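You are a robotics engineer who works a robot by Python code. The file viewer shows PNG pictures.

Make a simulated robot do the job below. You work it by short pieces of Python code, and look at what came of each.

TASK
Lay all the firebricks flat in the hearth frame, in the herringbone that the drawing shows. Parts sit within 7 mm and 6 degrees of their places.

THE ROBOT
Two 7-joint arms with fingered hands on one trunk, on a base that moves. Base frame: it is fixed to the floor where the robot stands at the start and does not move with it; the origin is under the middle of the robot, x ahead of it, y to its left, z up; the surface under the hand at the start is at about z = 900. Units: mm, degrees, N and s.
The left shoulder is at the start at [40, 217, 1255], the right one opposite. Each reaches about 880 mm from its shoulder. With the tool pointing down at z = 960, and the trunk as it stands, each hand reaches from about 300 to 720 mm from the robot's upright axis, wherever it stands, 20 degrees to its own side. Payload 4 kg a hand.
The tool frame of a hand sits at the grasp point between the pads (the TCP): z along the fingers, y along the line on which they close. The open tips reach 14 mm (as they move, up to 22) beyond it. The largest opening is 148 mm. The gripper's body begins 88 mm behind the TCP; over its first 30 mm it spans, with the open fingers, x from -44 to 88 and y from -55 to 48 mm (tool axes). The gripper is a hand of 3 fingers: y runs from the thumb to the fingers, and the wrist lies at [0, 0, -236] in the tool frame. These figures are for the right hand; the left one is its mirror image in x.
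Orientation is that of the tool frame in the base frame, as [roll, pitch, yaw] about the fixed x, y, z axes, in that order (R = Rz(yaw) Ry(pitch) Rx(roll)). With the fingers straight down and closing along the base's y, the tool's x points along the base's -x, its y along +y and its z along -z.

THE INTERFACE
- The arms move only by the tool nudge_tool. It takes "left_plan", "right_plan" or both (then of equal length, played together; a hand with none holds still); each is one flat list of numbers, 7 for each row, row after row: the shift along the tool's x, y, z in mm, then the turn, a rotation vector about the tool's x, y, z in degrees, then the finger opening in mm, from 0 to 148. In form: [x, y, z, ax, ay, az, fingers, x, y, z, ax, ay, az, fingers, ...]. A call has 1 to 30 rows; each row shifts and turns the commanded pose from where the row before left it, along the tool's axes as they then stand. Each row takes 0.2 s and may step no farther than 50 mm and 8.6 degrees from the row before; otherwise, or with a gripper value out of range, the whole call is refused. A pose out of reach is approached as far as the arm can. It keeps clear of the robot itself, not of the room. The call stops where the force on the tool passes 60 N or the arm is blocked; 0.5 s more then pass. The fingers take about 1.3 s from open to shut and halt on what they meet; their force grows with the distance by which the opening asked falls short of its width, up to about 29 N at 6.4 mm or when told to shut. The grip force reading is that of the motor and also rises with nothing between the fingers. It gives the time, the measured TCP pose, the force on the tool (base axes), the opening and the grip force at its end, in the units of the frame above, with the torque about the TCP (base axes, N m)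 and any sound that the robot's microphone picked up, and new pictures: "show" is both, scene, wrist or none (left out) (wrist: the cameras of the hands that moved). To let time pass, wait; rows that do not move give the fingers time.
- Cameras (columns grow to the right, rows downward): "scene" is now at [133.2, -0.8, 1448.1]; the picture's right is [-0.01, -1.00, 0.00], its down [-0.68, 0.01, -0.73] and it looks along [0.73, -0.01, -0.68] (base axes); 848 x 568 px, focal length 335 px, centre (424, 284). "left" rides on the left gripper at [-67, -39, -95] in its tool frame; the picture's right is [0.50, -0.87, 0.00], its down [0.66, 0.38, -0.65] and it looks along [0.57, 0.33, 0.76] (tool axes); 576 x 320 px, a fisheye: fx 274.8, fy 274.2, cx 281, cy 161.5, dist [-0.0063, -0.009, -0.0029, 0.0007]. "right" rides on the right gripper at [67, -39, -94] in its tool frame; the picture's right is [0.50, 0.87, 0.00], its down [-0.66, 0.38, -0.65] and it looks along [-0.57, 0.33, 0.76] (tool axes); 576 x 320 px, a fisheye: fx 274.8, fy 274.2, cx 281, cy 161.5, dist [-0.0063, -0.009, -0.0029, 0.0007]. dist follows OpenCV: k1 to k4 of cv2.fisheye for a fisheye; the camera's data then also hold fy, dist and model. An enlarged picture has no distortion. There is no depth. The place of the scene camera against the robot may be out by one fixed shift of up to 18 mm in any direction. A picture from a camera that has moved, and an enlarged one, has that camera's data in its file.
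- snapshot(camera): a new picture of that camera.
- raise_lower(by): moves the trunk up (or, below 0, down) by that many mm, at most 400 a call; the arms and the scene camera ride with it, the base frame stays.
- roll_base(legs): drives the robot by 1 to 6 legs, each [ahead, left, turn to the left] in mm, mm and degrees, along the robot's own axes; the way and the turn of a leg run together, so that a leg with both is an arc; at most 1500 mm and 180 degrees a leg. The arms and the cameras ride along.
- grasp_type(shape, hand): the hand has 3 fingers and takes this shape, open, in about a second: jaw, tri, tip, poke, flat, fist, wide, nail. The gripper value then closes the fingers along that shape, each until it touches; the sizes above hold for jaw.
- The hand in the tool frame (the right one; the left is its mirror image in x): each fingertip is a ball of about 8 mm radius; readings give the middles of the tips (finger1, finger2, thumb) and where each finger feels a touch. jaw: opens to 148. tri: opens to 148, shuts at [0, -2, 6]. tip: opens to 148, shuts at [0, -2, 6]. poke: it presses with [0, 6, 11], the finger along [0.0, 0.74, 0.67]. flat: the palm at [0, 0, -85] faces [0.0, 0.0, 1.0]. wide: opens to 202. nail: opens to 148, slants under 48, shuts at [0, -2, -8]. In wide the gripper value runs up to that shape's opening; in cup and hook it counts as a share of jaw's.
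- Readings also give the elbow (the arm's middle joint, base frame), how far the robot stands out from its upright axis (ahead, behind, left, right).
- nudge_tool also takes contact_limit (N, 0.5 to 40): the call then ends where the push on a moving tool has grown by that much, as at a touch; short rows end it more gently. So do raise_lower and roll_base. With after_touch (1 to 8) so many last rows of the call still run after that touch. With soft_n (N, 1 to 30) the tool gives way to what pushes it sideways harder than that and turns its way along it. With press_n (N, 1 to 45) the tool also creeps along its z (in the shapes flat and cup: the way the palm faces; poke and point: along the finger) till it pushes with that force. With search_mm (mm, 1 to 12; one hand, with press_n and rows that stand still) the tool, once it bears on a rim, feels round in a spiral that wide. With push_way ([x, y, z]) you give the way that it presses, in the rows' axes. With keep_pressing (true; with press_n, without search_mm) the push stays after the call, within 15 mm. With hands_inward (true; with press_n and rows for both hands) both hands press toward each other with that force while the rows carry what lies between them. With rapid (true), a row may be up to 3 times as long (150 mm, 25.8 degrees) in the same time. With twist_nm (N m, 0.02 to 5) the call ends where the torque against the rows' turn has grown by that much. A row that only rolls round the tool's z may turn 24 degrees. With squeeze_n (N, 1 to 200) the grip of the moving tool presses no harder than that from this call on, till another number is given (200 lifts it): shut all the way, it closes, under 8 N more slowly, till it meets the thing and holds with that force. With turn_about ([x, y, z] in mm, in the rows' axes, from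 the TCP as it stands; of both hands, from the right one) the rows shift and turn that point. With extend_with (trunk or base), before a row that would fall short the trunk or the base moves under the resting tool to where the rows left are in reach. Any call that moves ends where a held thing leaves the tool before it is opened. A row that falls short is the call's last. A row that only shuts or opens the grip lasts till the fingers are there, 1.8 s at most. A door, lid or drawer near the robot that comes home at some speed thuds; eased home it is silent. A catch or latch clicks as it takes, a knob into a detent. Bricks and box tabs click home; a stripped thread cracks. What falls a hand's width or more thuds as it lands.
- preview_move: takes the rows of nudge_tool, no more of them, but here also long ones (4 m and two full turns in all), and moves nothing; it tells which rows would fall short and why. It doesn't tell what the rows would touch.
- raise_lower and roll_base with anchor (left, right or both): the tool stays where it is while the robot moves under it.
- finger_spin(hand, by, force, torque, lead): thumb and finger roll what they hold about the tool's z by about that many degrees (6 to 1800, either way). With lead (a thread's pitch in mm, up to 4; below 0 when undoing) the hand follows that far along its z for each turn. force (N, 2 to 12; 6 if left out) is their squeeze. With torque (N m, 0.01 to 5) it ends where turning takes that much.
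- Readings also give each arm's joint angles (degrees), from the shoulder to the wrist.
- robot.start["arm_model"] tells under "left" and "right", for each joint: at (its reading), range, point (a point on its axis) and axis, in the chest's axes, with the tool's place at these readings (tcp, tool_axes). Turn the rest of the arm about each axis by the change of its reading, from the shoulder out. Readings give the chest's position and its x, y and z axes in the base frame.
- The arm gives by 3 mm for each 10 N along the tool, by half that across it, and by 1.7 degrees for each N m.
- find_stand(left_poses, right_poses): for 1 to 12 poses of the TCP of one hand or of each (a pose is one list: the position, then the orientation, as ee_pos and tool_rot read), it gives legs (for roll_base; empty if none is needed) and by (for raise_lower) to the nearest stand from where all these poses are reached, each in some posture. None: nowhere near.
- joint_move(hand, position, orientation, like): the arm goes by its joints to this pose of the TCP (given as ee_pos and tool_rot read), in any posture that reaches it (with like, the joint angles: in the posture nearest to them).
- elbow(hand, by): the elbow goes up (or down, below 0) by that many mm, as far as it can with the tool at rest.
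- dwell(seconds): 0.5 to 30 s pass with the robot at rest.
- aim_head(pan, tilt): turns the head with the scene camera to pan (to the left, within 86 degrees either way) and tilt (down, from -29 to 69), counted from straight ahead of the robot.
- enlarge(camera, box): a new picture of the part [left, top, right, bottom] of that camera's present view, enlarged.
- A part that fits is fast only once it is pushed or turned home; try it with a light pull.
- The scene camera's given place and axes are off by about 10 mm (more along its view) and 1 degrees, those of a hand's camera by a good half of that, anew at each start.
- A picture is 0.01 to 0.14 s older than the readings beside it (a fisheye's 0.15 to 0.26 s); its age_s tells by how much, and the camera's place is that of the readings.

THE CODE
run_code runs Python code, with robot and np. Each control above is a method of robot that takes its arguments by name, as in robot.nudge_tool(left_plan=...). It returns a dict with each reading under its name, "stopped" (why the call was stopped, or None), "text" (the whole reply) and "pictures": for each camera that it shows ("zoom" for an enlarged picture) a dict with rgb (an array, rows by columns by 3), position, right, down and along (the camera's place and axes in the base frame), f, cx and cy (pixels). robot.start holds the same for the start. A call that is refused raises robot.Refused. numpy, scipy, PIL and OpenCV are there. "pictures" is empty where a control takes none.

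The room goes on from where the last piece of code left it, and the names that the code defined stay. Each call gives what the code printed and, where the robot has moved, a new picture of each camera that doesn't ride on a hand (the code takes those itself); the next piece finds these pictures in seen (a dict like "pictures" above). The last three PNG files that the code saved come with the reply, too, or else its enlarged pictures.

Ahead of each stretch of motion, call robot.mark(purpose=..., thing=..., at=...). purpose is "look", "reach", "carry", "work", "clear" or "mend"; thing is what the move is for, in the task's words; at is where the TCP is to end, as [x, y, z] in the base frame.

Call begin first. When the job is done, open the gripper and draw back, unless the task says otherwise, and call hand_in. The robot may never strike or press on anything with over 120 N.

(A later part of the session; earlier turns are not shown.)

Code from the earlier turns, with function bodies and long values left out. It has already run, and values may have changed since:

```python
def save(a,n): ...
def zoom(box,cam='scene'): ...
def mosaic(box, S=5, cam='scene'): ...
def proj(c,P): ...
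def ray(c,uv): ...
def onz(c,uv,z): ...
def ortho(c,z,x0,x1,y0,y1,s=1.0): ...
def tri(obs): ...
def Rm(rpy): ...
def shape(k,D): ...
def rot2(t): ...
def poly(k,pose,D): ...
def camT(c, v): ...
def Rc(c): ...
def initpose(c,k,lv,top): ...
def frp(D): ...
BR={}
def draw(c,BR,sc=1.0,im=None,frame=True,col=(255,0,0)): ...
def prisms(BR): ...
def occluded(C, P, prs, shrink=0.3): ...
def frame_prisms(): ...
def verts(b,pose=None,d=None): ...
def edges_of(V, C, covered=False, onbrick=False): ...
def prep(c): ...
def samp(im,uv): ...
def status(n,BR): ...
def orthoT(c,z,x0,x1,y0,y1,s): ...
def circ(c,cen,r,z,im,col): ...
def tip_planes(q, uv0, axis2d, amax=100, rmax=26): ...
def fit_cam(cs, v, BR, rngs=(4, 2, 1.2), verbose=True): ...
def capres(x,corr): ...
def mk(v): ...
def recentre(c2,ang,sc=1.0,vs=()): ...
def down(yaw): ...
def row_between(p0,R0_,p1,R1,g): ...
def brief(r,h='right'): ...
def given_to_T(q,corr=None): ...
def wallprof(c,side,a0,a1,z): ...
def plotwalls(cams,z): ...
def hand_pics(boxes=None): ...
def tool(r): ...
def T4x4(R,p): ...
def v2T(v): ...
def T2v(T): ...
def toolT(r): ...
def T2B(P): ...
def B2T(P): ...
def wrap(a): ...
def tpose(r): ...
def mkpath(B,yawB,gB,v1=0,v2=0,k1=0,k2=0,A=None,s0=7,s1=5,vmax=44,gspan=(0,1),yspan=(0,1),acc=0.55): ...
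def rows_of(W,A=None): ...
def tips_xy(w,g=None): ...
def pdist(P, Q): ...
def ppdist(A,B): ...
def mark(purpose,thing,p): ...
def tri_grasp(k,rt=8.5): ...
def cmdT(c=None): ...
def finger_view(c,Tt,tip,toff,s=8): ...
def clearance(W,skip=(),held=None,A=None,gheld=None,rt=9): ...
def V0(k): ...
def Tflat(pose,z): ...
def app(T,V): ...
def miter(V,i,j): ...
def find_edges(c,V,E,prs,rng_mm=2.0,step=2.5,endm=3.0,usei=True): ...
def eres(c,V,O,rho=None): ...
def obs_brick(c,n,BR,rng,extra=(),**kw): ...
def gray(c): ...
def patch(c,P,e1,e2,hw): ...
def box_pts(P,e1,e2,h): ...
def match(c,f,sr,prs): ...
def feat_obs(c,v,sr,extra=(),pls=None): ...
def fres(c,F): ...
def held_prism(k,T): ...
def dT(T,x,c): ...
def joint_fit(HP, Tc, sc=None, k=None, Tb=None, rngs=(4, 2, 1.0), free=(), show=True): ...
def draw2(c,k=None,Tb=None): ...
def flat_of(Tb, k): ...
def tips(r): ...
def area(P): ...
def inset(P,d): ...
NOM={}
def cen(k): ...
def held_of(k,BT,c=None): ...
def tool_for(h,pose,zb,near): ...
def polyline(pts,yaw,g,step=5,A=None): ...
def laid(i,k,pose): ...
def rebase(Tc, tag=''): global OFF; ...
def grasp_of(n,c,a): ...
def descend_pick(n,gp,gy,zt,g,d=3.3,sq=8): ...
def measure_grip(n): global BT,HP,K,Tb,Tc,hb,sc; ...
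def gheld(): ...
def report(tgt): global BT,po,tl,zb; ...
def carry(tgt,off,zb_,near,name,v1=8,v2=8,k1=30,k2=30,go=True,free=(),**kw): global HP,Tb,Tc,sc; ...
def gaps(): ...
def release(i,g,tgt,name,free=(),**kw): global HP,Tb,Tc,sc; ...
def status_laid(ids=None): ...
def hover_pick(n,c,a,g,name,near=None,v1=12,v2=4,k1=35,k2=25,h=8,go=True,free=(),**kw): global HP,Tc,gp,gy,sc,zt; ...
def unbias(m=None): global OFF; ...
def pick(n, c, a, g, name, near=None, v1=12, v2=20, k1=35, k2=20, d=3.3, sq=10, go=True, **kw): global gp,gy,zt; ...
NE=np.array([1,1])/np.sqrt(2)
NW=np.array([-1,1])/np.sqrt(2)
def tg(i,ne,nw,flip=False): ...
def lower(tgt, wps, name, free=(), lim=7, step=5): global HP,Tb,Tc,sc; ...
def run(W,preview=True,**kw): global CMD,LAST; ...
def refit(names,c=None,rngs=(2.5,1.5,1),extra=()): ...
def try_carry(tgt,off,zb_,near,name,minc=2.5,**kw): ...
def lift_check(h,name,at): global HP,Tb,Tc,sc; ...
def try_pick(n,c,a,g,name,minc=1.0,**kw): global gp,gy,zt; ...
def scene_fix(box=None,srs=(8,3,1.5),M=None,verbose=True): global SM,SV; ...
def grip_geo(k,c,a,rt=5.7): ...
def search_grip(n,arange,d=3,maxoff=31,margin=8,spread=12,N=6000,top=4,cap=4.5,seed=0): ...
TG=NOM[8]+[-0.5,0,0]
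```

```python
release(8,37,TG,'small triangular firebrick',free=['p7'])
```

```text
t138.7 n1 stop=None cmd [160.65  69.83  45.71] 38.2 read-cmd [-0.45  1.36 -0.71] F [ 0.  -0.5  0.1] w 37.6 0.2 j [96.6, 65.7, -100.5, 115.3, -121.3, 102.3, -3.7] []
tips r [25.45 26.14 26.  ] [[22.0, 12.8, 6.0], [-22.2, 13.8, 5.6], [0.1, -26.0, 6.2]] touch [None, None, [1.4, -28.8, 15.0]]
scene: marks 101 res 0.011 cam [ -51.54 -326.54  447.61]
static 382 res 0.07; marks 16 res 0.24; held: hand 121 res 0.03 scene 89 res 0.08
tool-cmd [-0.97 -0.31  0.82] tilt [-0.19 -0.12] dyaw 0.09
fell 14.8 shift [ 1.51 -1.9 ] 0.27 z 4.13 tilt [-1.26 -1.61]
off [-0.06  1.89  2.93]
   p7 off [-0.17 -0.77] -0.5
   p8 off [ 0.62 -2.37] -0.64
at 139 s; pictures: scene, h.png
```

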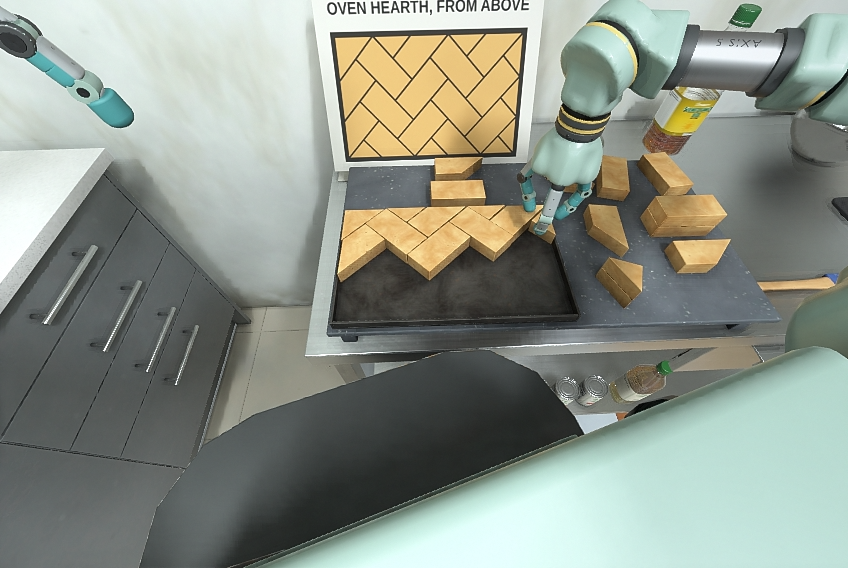

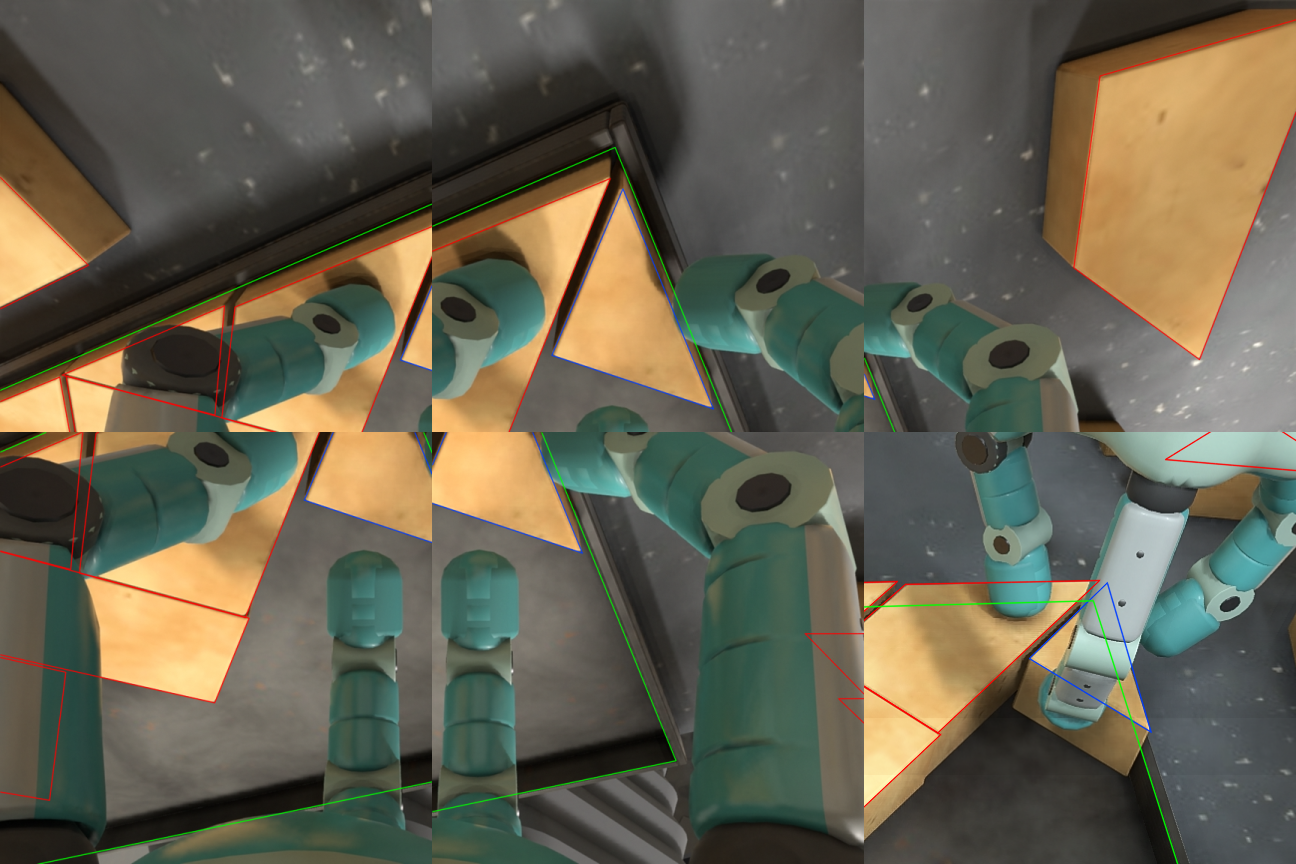

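```python
refit(['S3l','S2u','p5','p6','p11']);status_laid()
OFFM=np.array([0.6,1.8,1.4])
pick('F2l',[-15.2,0],60,78,'full firebrick',near=40,k1=50,k2=25,v1=10,v2=40,d=1.8,go=False)
save(np.zeros((8,8,3),np.uint8),'n.png')
```

```text
S3l 26 res 0.03 moved [ 0.07 -0.44] -1.28
S2u 0 res 0.0 moved [-0. -0.] 0.0
p5 193 res 0.14 moved [-0.01 -0.18] 0.23
p6 66 res 0.02 moved [0.13 0.01] 0.11
p11 279 res 0.11 moved [-0.06 -0.01] 0.02
   p1 off [-0.65 -1.48] -0.1
   p3 off [0.69 0.91] 0.3
   p4 off [1.38 0.85] -0.47
   p2 off [0.84 0.63] -0.16
   p6 off [-0.31  0.74] 0.22
   p7 off [-0.17 -0.77] -0.5
   p5 off [ 1.61 -0.01] -0.28
   p9 off [1.5  1.19] -1.19
   p11 off [1.02 1.16] -0.82
   p8 off [ 0.62 -2.37] -0.64
12 yaw 43.2 [(4.1, 'tip-p7'), (15.6, 'tip-p7'), (28.9, 'tip-p7'), (38.5, 'tip-p8'), (48.3, 'tip-T5'), (37.7, 'tip-S2u'), (23.9, 'tip-S2u'), (22.7, 'tip-S2u'), (25.1, 'tip-F2l'), (10.8, 'tip-F2l'), (4.6, 'tip-F2l'), (4.0, 'tip-F2l')] at grip: others [(15.2, 'tip-T5')] own [16.5 13.  16.5]
at 139 s; pictures: n.png
```

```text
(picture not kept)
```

```python
try_pick('F2l',[-15.2,0],60,78,'full firebrick',near=40,k1=38,k2=18,v1=10,v2=38,d=1.8)
```

```text
12 yaw 43.2 [(4.0, 'tip-p7'), (14.7, 'tip-p7'), (25.6, 'tip-p7'), (32.8, 'tip-p8'), (40.7, 'tip-T5'), (32.7, 'tip-S2u'), (18.3, 'tip-S2u'), (17.5, 'tip-S2u'), (24.1, 'tip-F2l'), (10.5, 'tip-F2l'), (4.5, 'tip-F2l'), (4.0, 'tip-F2l')] at grip: others [(15.2, 'tip-T5')] own [16.5 13.  16.5]
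t141.7 n12 stop=None cmd [326.01 176.53  29.39] 43.2 read-cmd [ 0.16  1.63 -0.09] F [ 0.9  0.4 -0.2] w 78.0 0.1 j [96.1, 69.3, -104.7, 78.4, -115.9, 98.0, -47.7] []
t143.4 n1 stop=None cmd [326.01 176.53  29.39] 43.2 read-cmd [-0.63  3.9  -0.99] F [-0.   0.7 -1. ] w 56.0 9.8 j [96.0, 69.2, -104.6, 78.4, -115.9, 97.9, -47.6] []
tips r [35.89 35.46 34.4 ] [[30.7, 18.6, 4.5], [-30.9, 17.4, 5.7], [-0.1, -34.4, 5.4]] touch [[27.1, 13.2, 5.1], [-26.1, 15.7, 4.8], [3.0, -28.6, 4.9]]
scene: marks 108 res 0.011 cam [ -50.73 -325.91  450.79]
static 341 res 0.15; marks 19 res 0.19; held: hand 207 res 0.03 scene 154 res 0.14
tool-cmd [-1.34 -0.15 -0.59] tilt [-0.54 -0.19] dyaw 0.15
brick moved [0.51 3.  ] 0.28 z -0.53 tilt [-0.22  0.25] depth 1.86
off [-0.74  1.65  0.81]
at 143 s; pictures: scene, h.png
```

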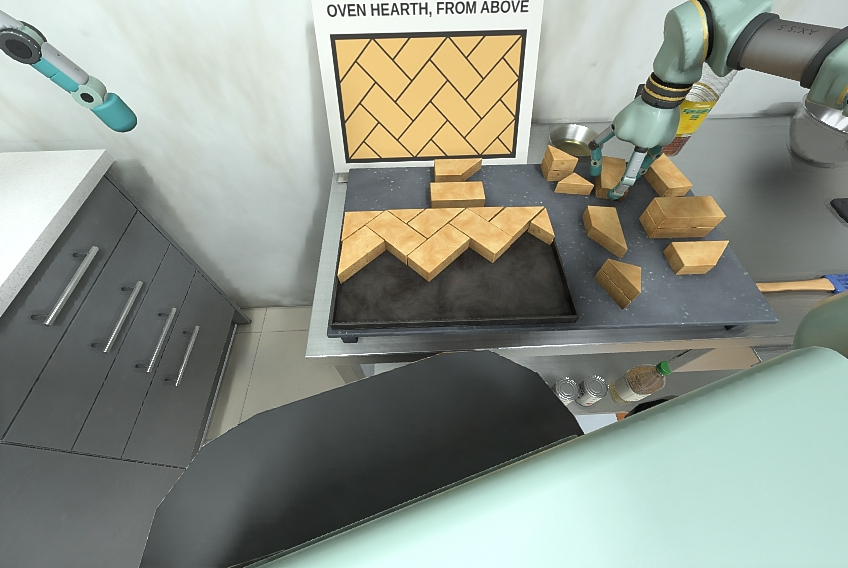

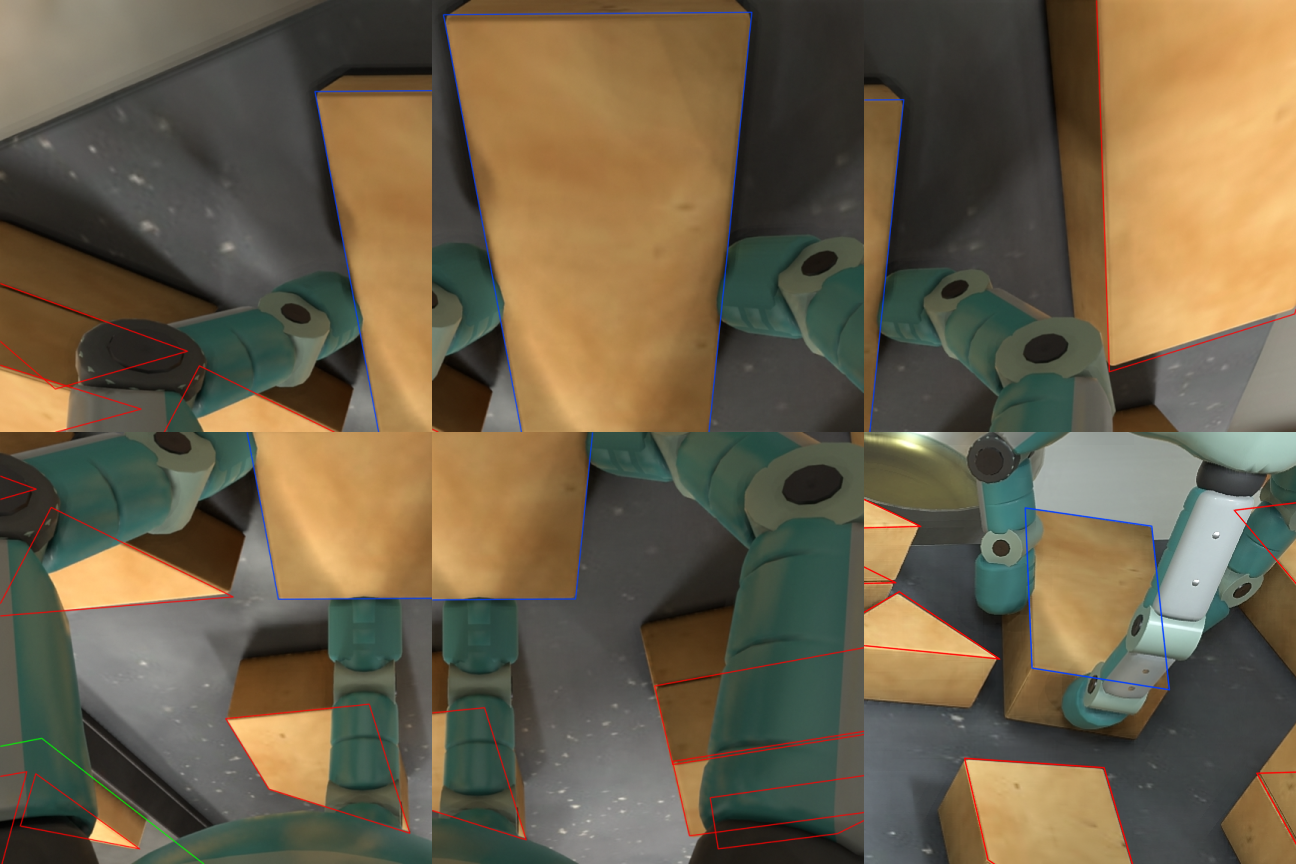

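```python
for n,b in BR.items():
    if b.get('lv')==0 and n[:-1]+'u' not in BR and n not in('F1l','T2','T4','T5'): b['lv']=None;b['z']=-0.45
refit(['F3l','S3l'])
unbias(np.array([0.5,1.7,2.7]))
TG=tg(13,1.0,1.9,True);o1=-3.6*NW-3.6*NE
try_carry(TG,o1-1.2*NE,34.5,15,'full firebrick',v1=34,v2=6,k1=36,k2=36,free=['p7','p8','p5'],yspan=(0.15,0.92))
```

```text
F3l 184 res 0.17 moved [0.44 1.02] 0.05
S3l 158 res 0.1 moved [-0.01 -0.03] 0.96
13 yaw 14.9 [(13.0, 'brick-S3l'), (13.0, 'brick-S3l'), (14.6, 'brick-S3l'), (25.1, 'brick-S3l'), (16.7, 'brick-S2u'), (17.5, 'brick-S2u'), (35.6, 'brick-p8'), (34.7, 'brick-p8'), (31.9, 'brick-p8'), (27.7, 'brick-p8'), (21.8, 'brick-p8'), (13.0, 'brick-p5'), (5.6, 'brick-p5')]
t146.5 n13 stop=None cmd [108.17   1.23  63.71] 14.9 read-cmd [ 1.09  0.97 -2.21] F [ 0.1  0.2 -3.2] w 55.3 9.6 j [94.3, 62.0, -94.4, 130.1, -122.6, 106.5, 36.2] []
tips r [35.56 34.3  34.4 ] [[31.6, 16.3, 5.6], [-29.5, 17.5, 5.4], [-0.1, -34.4, 5.4]] touch [[28.2, 12.4, 5.6], [-24.0, 13.6, 5.2], [2.5, -30.1, 5.7]]
scene: marks 89 res 0.011 cam [ -51.71 -326.07  449.89]
static 348 res 0.09; marks 14 res 0.09; held: hand 203 res 0.07 scene 142 res 0.04
tool-cmd [-0.55  0.71  0.94] tilt [-0.43 -0.09] dyaw 0.18
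brick-target [-1.13 -3.8 ] 0.9 bottom 33.71 tilt [2.1 1.3] slip [ 0.8  -1.25  1.6 ] tcp z 64.64
off [-0.05  2.41  3.64]
gaps {'p7': 0.04, 'p5': 0.13, 'p8': 1.78, 'R': 3.16}
   p7 off [ 0.32 -0.64] -0.48
   p5 off [ 1.66 -0.26] -0.06
   p8 off [ 0.13 -2.48] -0.3
at 147 s; pictures: scene, h.png
```

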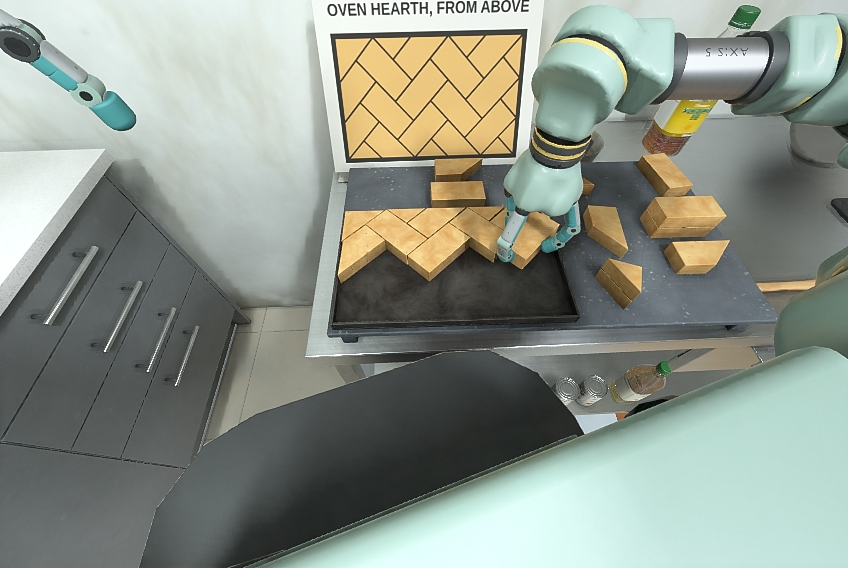

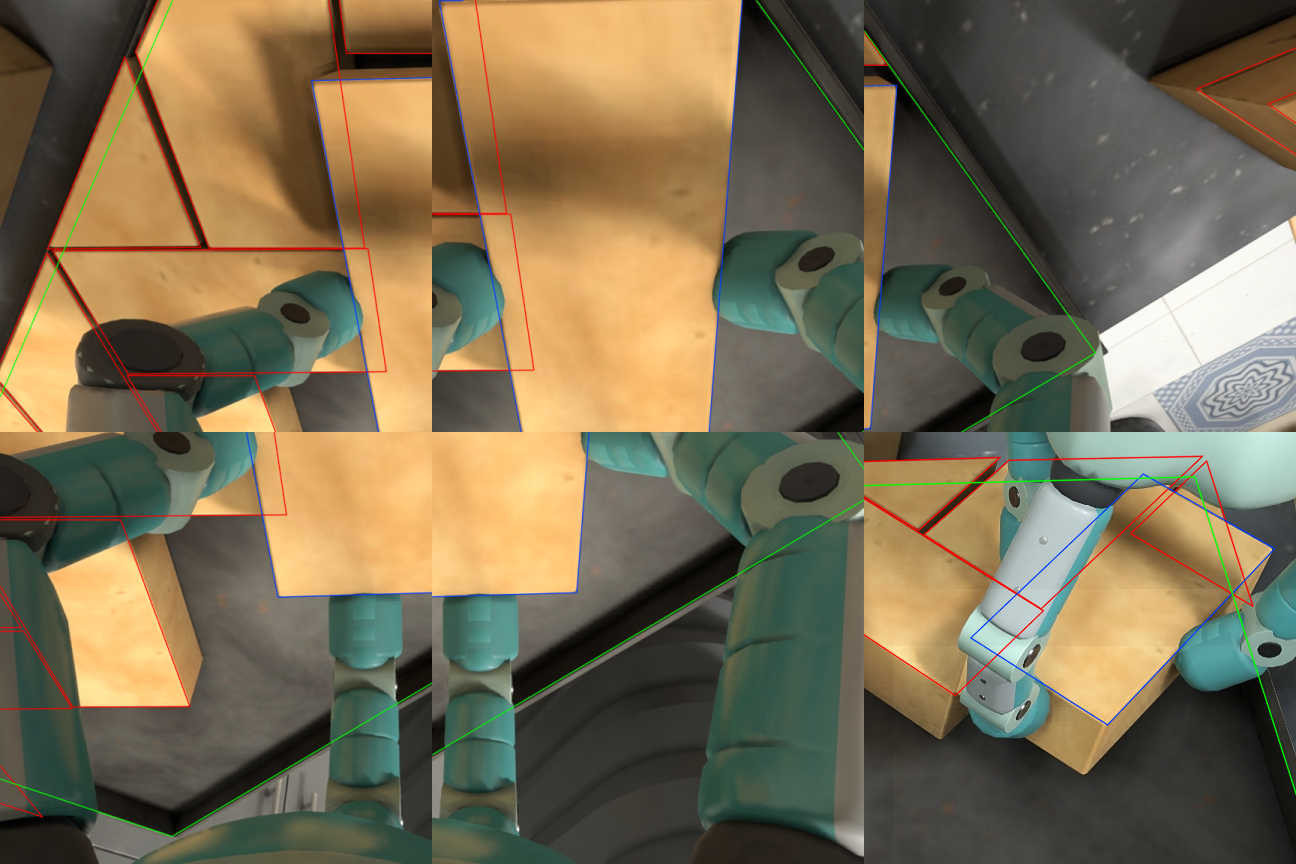

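```python
import inspect
lower(TG,[(o1,64),(o1,56),(o1*0.6,48),([0,0.6],47.3)],'full firebrick',free=['p7','p8','p5'],lim=8)
```

```text
t148.2 n6 stop=None cmd [108.53   6.56  47.3 ] 14.0 read-cmd [ 0.39 -0.18 -2.1 ] F [ 0.  -2.1 -1.5] w 54.8 10.0 j [91.9, 61.8, -95.2, 129.3, -124.6, 104.9, 37.3] []
tips r [35.64 33.69 34.4 ] [[31.1, 17.4, 4.6], [-29.7, 15.9, 4.4], [-0.1, -34.4, 5.4]] touch [[28.2, 11.9, 5.1], [-25.1, 14.1, 6.8], [3.2, -29.9, 5.7]]
scene: marks 90 res 0.011 cam [ -51.64 -326.37  449.94]
static 331 res 0.12; marks 15 res 0.12; held: hand 182 res 0.03 scene 125 res 0.06
tool-cmd [ 0.35 -1.89 -0.71] tilt [ 0.04 -0.19] dyaw 0.33
brick-target [ 0.46 -1.17] -0.23 bottom 16.23 tilt [0.88 0.92] slip [ 0.02 -0.11 -0.48] tcp z 46.59
off [0.3  0.51 2.93]
gaps {'p7': 0.35, 'p5': -0.11, 'p8': 0.26, 'R': 1.21}
   p7 off [ 0.29 -0.56] -0.34
   p5 off [ 1.13 -0.02] -0.18
   p8 off [ 0.42 -1.  ] -0.78
at 148 s; pictures: scene, h.png
```

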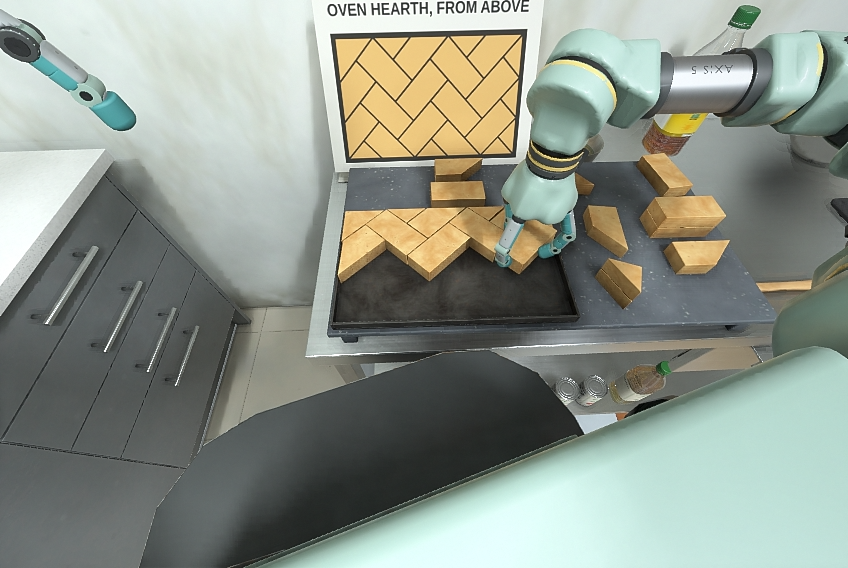

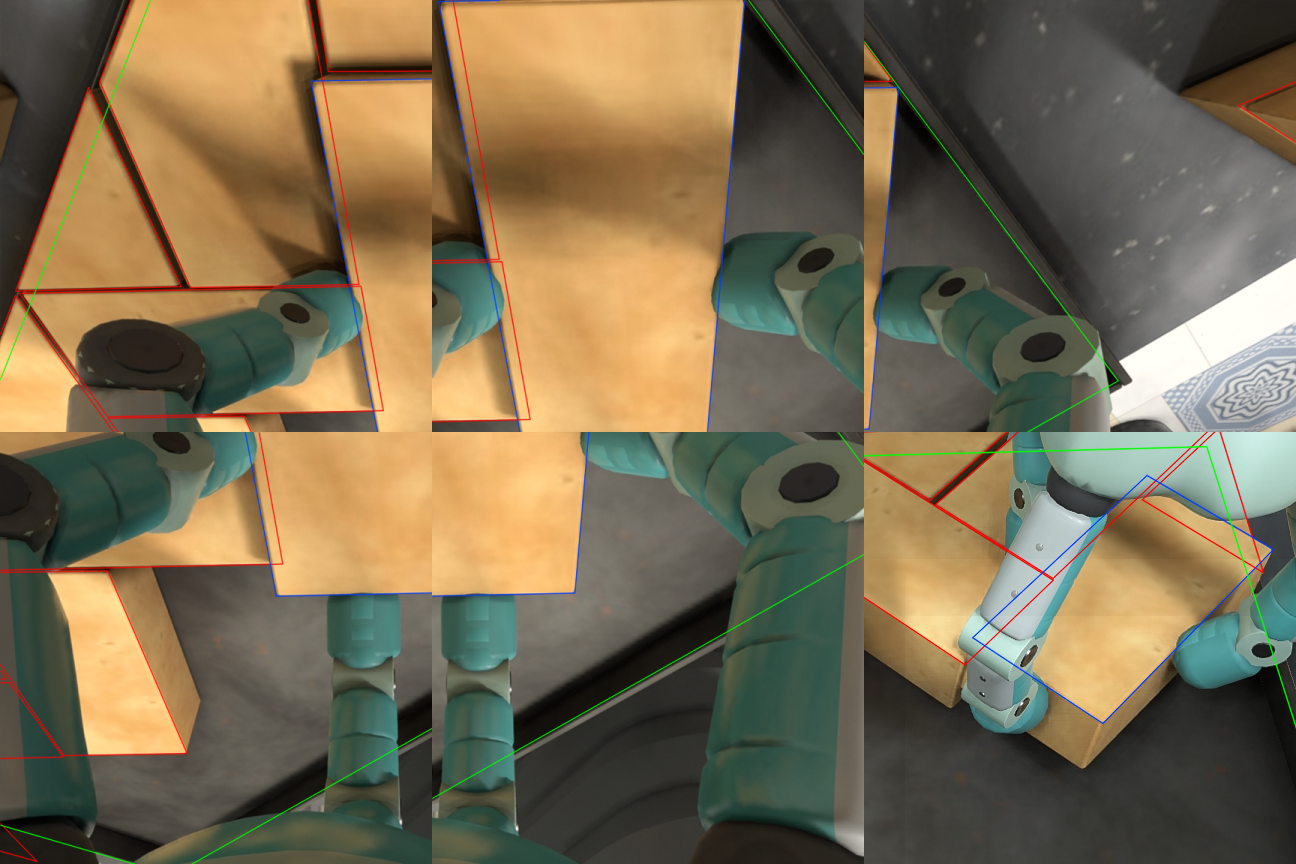

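```python
release(13,66,TG,'full firebrick',free=['p7','p8','p5'])
for n in ['F3l','F4u','F4l','F1l','T5','T2','T4','S2u','S2l','S3l','S4u','S4l']:
    b=BR[n];print(n,b['k'],b['pose'][:2].round(1),round(np.degrees(b['pose'][2]),1),round(b['z'],1))
for i in [10,12,14,15,16,17,18,19,20,21,22,23]: print(i,NOM[i][:2].round(1),round(np.degrees(NOM[i][2]),1))
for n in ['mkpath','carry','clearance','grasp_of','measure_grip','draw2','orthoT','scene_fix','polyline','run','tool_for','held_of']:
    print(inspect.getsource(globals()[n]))
```

```text
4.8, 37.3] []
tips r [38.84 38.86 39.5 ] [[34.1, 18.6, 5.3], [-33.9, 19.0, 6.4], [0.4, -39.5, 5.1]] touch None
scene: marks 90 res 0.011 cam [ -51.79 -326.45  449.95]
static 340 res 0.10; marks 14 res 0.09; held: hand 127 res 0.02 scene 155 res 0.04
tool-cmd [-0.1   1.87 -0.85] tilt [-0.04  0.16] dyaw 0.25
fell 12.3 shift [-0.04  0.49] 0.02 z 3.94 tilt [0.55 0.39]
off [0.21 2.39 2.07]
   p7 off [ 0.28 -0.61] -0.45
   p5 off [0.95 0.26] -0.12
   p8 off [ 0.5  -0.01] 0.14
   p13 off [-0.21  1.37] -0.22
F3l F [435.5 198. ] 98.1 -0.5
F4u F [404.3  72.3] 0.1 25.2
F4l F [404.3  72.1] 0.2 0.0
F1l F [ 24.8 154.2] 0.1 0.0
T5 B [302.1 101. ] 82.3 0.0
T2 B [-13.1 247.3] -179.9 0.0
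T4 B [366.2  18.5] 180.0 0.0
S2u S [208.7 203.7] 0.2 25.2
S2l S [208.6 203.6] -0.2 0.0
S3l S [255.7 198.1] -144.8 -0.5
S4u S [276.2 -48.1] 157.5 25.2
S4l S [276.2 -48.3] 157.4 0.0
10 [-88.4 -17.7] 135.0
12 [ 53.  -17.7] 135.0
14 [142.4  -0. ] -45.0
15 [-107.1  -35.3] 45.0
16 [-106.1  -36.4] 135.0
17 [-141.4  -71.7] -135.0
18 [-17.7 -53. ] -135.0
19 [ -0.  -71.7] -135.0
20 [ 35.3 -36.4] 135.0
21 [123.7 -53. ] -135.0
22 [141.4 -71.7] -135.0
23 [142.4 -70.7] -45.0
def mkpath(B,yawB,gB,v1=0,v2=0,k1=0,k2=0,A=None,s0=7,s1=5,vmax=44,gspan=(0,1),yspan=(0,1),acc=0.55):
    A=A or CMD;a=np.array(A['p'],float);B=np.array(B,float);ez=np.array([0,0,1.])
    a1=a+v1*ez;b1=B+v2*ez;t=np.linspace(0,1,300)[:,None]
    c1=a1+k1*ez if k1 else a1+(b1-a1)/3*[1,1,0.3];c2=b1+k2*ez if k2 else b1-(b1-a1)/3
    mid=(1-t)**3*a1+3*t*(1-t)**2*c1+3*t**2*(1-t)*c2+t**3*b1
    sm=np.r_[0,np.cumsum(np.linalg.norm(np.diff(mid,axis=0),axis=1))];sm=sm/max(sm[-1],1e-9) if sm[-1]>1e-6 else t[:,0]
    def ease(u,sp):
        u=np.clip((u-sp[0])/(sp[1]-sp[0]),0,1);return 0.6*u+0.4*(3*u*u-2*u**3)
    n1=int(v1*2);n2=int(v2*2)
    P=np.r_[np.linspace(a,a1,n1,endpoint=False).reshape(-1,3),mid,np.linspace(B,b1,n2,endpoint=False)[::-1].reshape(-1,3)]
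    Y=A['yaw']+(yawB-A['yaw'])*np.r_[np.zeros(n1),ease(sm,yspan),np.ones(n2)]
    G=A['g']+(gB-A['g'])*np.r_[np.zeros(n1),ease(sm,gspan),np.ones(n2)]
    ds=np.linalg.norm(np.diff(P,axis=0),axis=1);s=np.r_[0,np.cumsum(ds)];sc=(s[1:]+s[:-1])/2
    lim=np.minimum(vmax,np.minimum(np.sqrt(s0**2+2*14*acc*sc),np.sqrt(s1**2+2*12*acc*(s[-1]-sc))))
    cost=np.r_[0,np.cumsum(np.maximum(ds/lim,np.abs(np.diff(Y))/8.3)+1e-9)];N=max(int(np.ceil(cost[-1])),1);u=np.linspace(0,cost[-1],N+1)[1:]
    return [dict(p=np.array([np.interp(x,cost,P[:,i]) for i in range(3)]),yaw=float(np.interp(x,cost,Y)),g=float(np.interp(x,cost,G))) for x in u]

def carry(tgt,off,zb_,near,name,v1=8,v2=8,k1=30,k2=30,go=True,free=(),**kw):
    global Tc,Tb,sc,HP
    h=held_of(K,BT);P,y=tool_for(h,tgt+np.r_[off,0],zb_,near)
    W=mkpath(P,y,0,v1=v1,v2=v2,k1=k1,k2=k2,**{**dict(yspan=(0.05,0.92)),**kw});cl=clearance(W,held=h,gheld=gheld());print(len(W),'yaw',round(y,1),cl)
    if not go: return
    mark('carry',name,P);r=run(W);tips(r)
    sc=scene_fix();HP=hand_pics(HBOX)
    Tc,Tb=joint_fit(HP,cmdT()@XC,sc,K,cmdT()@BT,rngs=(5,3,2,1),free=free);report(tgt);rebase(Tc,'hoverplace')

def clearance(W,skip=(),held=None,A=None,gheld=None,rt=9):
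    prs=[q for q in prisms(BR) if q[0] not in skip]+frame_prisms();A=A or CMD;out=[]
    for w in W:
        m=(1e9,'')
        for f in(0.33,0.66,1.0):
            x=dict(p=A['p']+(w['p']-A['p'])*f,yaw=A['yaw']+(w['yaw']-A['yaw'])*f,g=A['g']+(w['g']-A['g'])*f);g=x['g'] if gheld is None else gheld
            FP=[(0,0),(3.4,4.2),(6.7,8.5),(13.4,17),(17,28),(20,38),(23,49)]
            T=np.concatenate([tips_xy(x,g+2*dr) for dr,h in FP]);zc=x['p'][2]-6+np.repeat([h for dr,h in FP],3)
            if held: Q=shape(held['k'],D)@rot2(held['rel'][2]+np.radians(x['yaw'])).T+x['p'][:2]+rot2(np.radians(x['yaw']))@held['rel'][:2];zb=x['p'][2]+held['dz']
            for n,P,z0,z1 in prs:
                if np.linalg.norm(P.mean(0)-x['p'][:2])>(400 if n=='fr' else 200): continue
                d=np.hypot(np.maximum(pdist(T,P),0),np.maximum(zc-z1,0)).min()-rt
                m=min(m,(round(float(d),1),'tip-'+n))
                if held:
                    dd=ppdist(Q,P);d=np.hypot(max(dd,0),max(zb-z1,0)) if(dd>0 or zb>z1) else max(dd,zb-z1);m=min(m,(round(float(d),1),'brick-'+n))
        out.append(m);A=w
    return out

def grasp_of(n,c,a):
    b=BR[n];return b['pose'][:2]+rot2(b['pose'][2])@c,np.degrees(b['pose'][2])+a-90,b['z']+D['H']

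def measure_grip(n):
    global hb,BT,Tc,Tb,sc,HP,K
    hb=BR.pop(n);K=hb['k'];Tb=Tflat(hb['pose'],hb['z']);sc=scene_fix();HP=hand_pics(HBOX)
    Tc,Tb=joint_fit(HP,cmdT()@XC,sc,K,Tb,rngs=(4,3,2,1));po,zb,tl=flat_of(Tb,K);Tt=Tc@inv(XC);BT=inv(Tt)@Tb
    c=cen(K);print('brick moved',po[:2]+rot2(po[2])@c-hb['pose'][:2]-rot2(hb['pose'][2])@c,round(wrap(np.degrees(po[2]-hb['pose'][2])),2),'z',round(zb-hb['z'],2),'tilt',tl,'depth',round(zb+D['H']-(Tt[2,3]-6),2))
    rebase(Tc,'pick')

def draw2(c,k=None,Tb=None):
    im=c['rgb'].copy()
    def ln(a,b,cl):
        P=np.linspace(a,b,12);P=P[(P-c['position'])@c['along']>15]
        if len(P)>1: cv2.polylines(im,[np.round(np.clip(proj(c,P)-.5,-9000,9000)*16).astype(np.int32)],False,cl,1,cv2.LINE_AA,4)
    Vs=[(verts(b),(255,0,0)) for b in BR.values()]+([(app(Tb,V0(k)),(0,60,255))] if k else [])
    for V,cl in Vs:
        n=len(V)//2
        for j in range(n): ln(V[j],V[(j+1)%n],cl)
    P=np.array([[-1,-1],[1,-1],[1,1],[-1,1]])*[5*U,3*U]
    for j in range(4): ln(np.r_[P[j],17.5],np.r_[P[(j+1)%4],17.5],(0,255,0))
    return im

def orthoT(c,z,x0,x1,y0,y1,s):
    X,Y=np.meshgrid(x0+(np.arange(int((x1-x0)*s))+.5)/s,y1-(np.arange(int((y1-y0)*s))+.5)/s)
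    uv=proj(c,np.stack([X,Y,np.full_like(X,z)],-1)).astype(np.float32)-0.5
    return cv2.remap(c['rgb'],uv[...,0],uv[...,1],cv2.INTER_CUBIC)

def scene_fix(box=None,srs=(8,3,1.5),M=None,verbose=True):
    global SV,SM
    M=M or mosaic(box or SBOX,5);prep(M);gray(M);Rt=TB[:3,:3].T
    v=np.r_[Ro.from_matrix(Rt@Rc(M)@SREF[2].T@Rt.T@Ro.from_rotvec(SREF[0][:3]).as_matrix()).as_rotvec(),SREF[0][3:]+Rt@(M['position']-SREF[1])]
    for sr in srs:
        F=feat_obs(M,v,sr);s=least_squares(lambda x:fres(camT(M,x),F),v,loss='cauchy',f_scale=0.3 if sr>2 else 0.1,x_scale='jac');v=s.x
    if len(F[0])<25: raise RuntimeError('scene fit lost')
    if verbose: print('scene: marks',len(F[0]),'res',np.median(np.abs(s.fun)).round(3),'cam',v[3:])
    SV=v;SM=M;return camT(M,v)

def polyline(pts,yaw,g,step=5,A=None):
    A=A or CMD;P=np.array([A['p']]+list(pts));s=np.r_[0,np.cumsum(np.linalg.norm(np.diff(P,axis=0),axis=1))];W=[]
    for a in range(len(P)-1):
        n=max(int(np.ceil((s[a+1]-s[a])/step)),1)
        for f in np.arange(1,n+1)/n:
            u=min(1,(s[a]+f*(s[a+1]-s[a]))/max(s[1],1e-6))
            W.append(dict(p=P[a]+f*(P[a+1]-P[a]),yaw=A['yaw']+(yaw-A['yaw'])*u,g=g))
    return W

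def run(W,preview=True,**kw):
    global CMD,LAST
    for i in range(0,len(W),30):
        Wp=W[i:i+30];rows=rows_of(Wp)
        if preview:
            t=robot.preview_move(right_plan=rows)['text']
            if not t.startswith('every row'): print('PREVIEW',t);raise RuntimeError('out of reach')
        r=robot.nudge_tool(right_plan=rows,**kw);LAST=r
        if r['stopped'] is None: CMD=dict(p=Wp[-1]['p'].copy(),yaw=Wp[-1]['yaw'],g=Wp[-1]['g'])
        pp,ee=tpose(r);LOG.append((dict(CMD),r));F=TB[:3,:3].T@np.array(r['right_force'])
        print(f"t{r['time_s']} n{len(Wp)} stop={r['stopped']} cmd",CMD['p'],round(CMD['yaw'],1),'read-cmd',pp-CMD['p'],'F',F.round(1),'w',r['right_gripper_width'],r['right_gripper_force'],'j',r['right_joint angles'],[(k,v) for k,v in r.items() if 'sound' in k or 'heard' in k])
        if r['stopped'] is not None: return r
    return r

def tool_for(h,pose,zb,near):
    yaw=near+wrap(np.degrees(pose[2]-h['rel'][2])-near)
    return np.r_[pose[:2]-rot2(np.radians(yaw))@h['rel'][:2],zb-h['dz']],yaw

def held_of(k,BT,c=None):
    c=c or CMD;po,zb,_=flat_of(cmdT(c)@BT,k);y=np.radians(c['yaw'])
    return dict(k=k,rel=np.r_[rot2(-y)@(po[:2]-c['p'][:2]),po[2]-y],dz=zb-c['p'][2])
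at 149 s; pictures: scene, h.png
```

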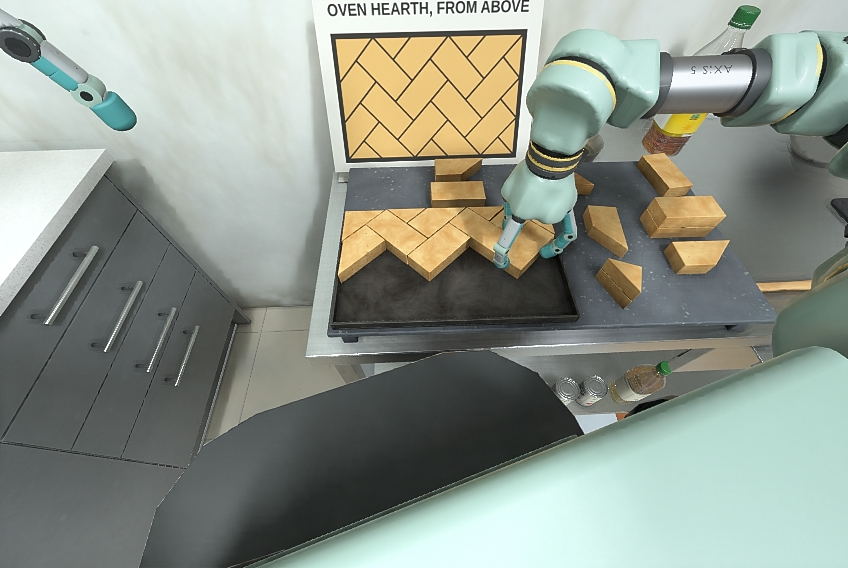

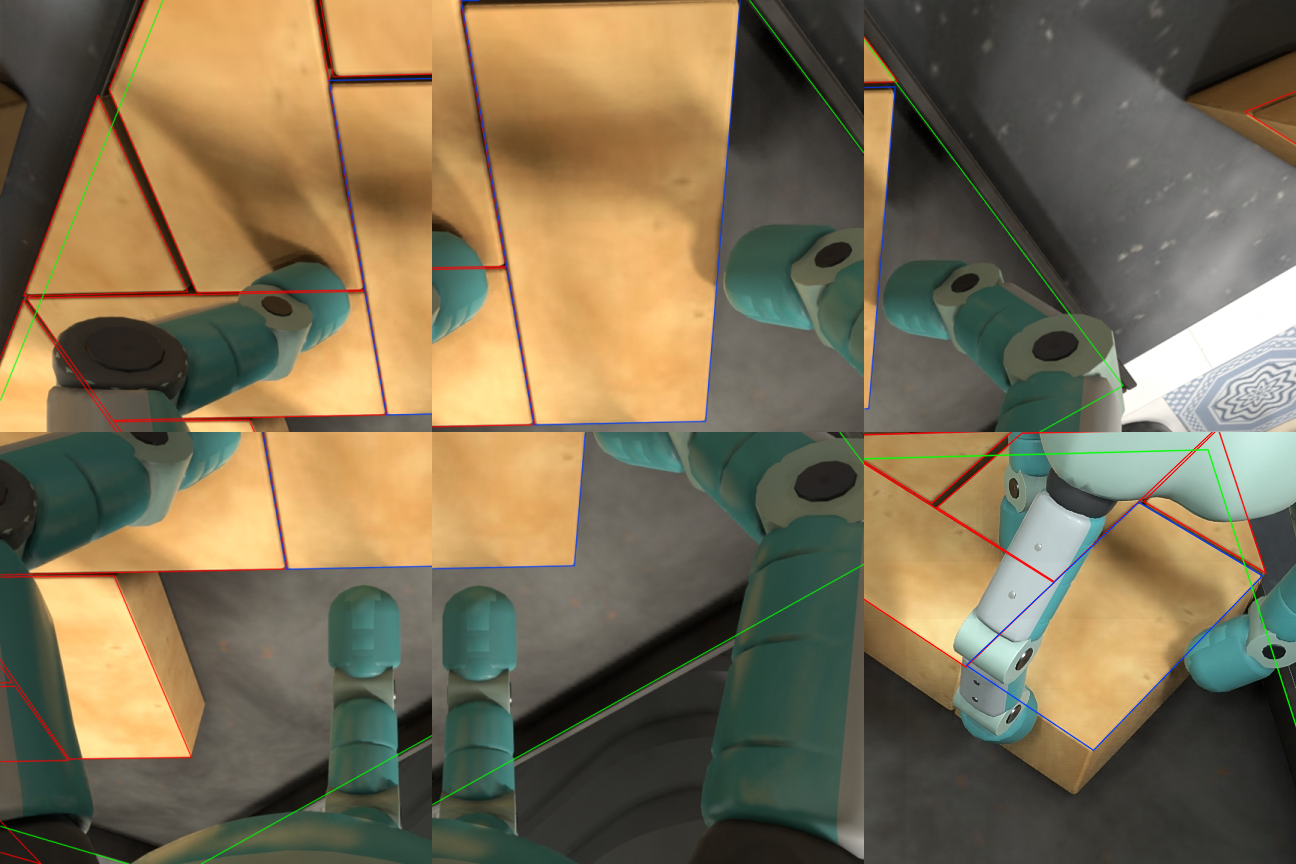

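```python
print(try_pick('F3l',[-15.2,0],-60,78,'full firebrick',near=-50,k1=70,k2=60,v1=12,v2=30,d=2.8))
```

```text
17 yaw -51.9 [(4.1, 'tip-p7'), (15.7, 'tip-p7'), (30.1, 'tip-p13'), (42.1, 'tip-p13'), (50.8, 'tip-p13'), (56.9, 'tip-p13'), (61.1, 'tip-p8'), (61.1, 'tip-F4u'), (44.1, 'tip-F4u'), (35.6, 'tip-F4u'), (30.7, 'tip-F4u'), (28.8, 'tip-F4u'), (28.7, 'tip-F4u'), (23.4, 'tip-F3l'), (9.8, 'tip-F3l'), (4.3, 'tip-F3l'), (4.0, 'tip-F3l')] at grip: others [(13.3, 'tip-F4u')] own [13.  16.5 16.5]
t153.1 n17 stop=None cmd [437.64 183.    27.94] -51.9 read-cmd [ 1.3   4.44 -0.54] F [ 0.2 -0.4  0.9] w 77.5 0.0 j [89.1, 71.3, -95.1, 58.3, -119.1, 102.1, 23.9] []
t154.8 n1 stop=None cmd [437.64 183.    27.94] -51.9 read-cmd [ 1.49  4.19 -1.04] F [ 0.5 -1.1  0.4] w 56.1 10.3 j [89.0, 71.3, -95.1, 58.4, -119.1, 102.1, 24.0] []
tips r [39.5  35.49 34.3 ] [[34.0, 20.1, 4.7], [-30.7, 17.8, 4.3], [-0.1, -34.3, 6.0]] touch [[28.8, 16.3, 5.0], [-26.9, 13.3, 4.6], [-3.1, -29.1, 5.7]]
scene: marks 100 res 0.01 cam [ -50.27 -326.05  449.55]
static 142 res 0.10; marks 0; held: hand 173 res 0.02 scene 162 res 0.08
tool-cmd [ 0.56 -0.23 -0.37] tilt [0.35 0.14] dyaw 0.16
brick moved [-0.89  0.5 ] 0.12 z -0.18 tilt [0.47 0.12] depth 2.99
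off [1.16 1.57 1.03]
True
at 155 s; pictures: scene, h.png
```

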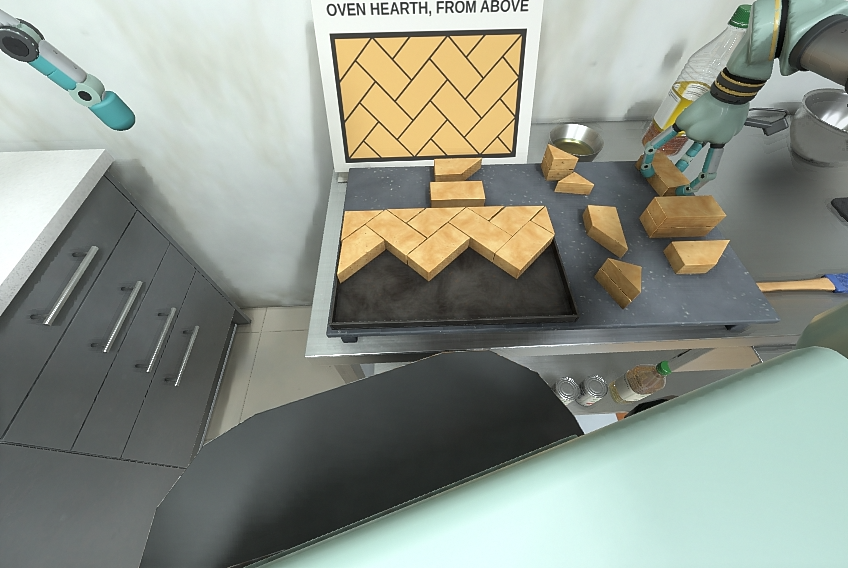

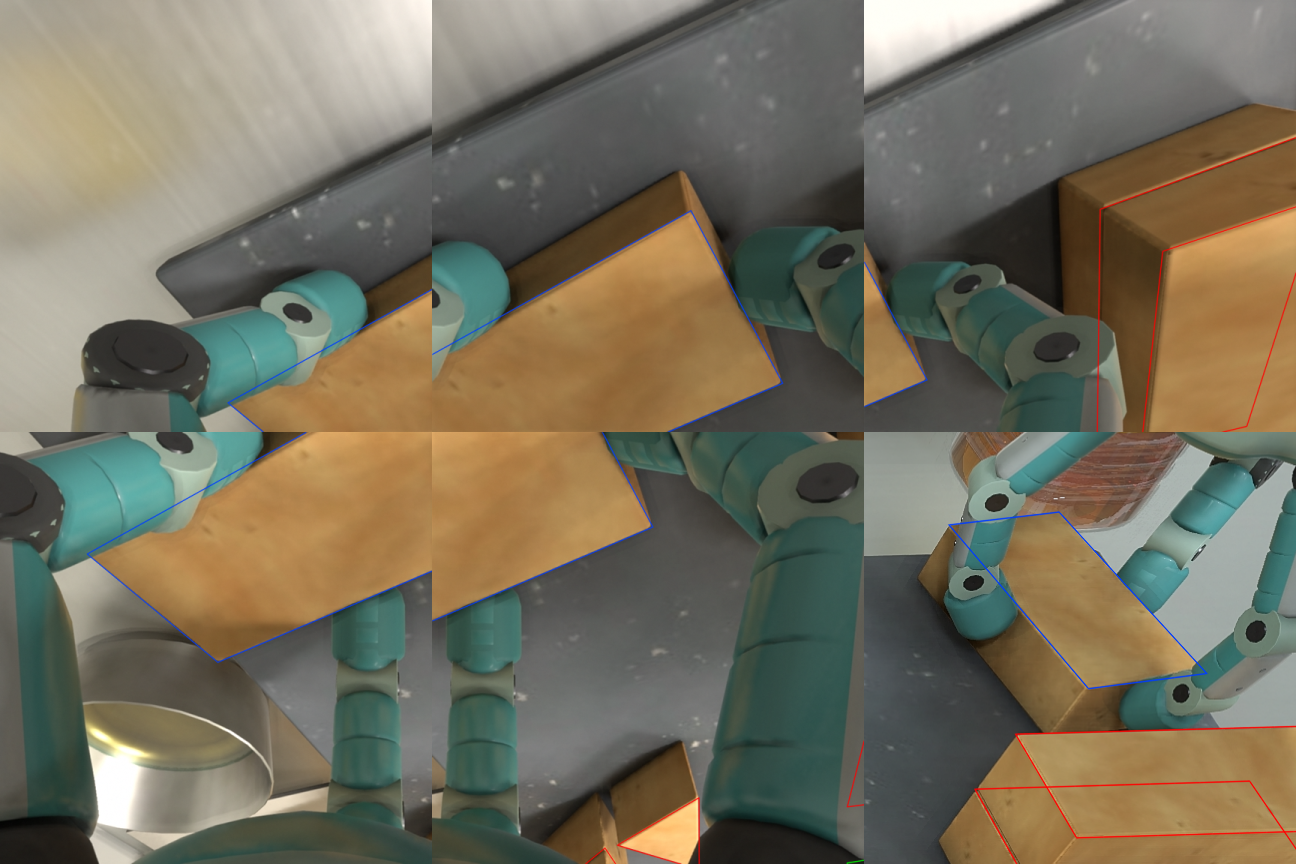

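```python
refit(['p11','p13','p5','p2','p9']);status_laid([11,13,5,2,9])
TG=tg(12,2.2,1.5);o1=-3.6*NW-3.6*NE
unbias(np.array([0.6,1.6,2.8]))
print(try_carry(TG,o1,34.5,-15,'full firebrick',v1=28,v2=8,k1=60,k2=50,free=['p11','p13','p5']))
```

```text
p11 279 res 0.11 moved [-0.02 -0.01] -0.0
p13 218 res 0.04 moved [-0.27 -0.35] -0.08
p5 156 res 0.07 moved [0.03 0.02] -0.22
p2 195 res 0.08 moved [ 0.09 -0.01] 0.07
p9 241 res 0.08 moved [ 0.01 -0.28] 0.08
   p2 off [0.93 0.62] -0.09
   p5 off [0.98 0.28] -0.34
   p9 off [1.51 0.91] -1.1
   p11 off [1.   1.14] -0.82
   p13 off [-0.48  1.01] -0.3
16 yaw -15.0 [(24.6, 'tip-F4u'), (28.5, 'tip-F4u'), (33.1, 'tip-F4u'), (27.1, 'brick-F4u'), (18.1, 'brick-F4u'), (18.6, 'brick-F4u'), (24.8, 'brick-F4u'), (50.9, 'brick-T5'), (47.8, 'brick-p7'), (46.3, 'brick-p13'), (43.1, 'brick-p13'), (38.6, 'brick-p13'), (32.5, 'brick-p13'), (24.5, 'brick-p13'), (13.7, 'brick-p11'), (6.1, 'brick-p11')]
t159.4 n16 stop=None cmd [ 65.9  -30.55  62.71] -15.0 read-cmd [1.93 1.25 0.39] F [-0.2  0.6 -3. ] w 55.1 9.4 j [91.0, 54.8, -90.3, 135.3, -124.5, 109.4, 77.2] []
tips r [37.06 35.35 34.3 ] [[32.0, 18.7, 4.4], [-30.6, 17.7, 4.9], [-0.1, -34.3, 6.0]] touch [[27.0, 16.2, 4.8], [-28.4, 12.0, 5.5], [-3.0, -29.2, 6.5]]
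scene: marks 92 res 0.009 cam [ -52.   -326.21  450.43]
static 259 res 0.07; marks 3 res 0.13; held: hand 140 res 0.04 scene 137 res 0.04
tool-cmd [ 0.85 -0.72  1.56] tilt [ 0.01 -0.18] dyaw 0.15
brick-target [-0.5  -4.17] -0.41 bottom 35.74 tilt [-1.7   0.53] slip [-1.72 -1.32  0.27] tcp z 64.27
off [1.45 0.88 4.36]
gaps {'p5': 3.29, 'p11': 2.1, 'p13': 3.71}
   p5 off [1.03 0.37] -0.25
   p11 off [1.05 1.12] -0.96
   p13 off [-0.02  1.32] -0.5
True
at 159 s; pictures: scene, h.png
```

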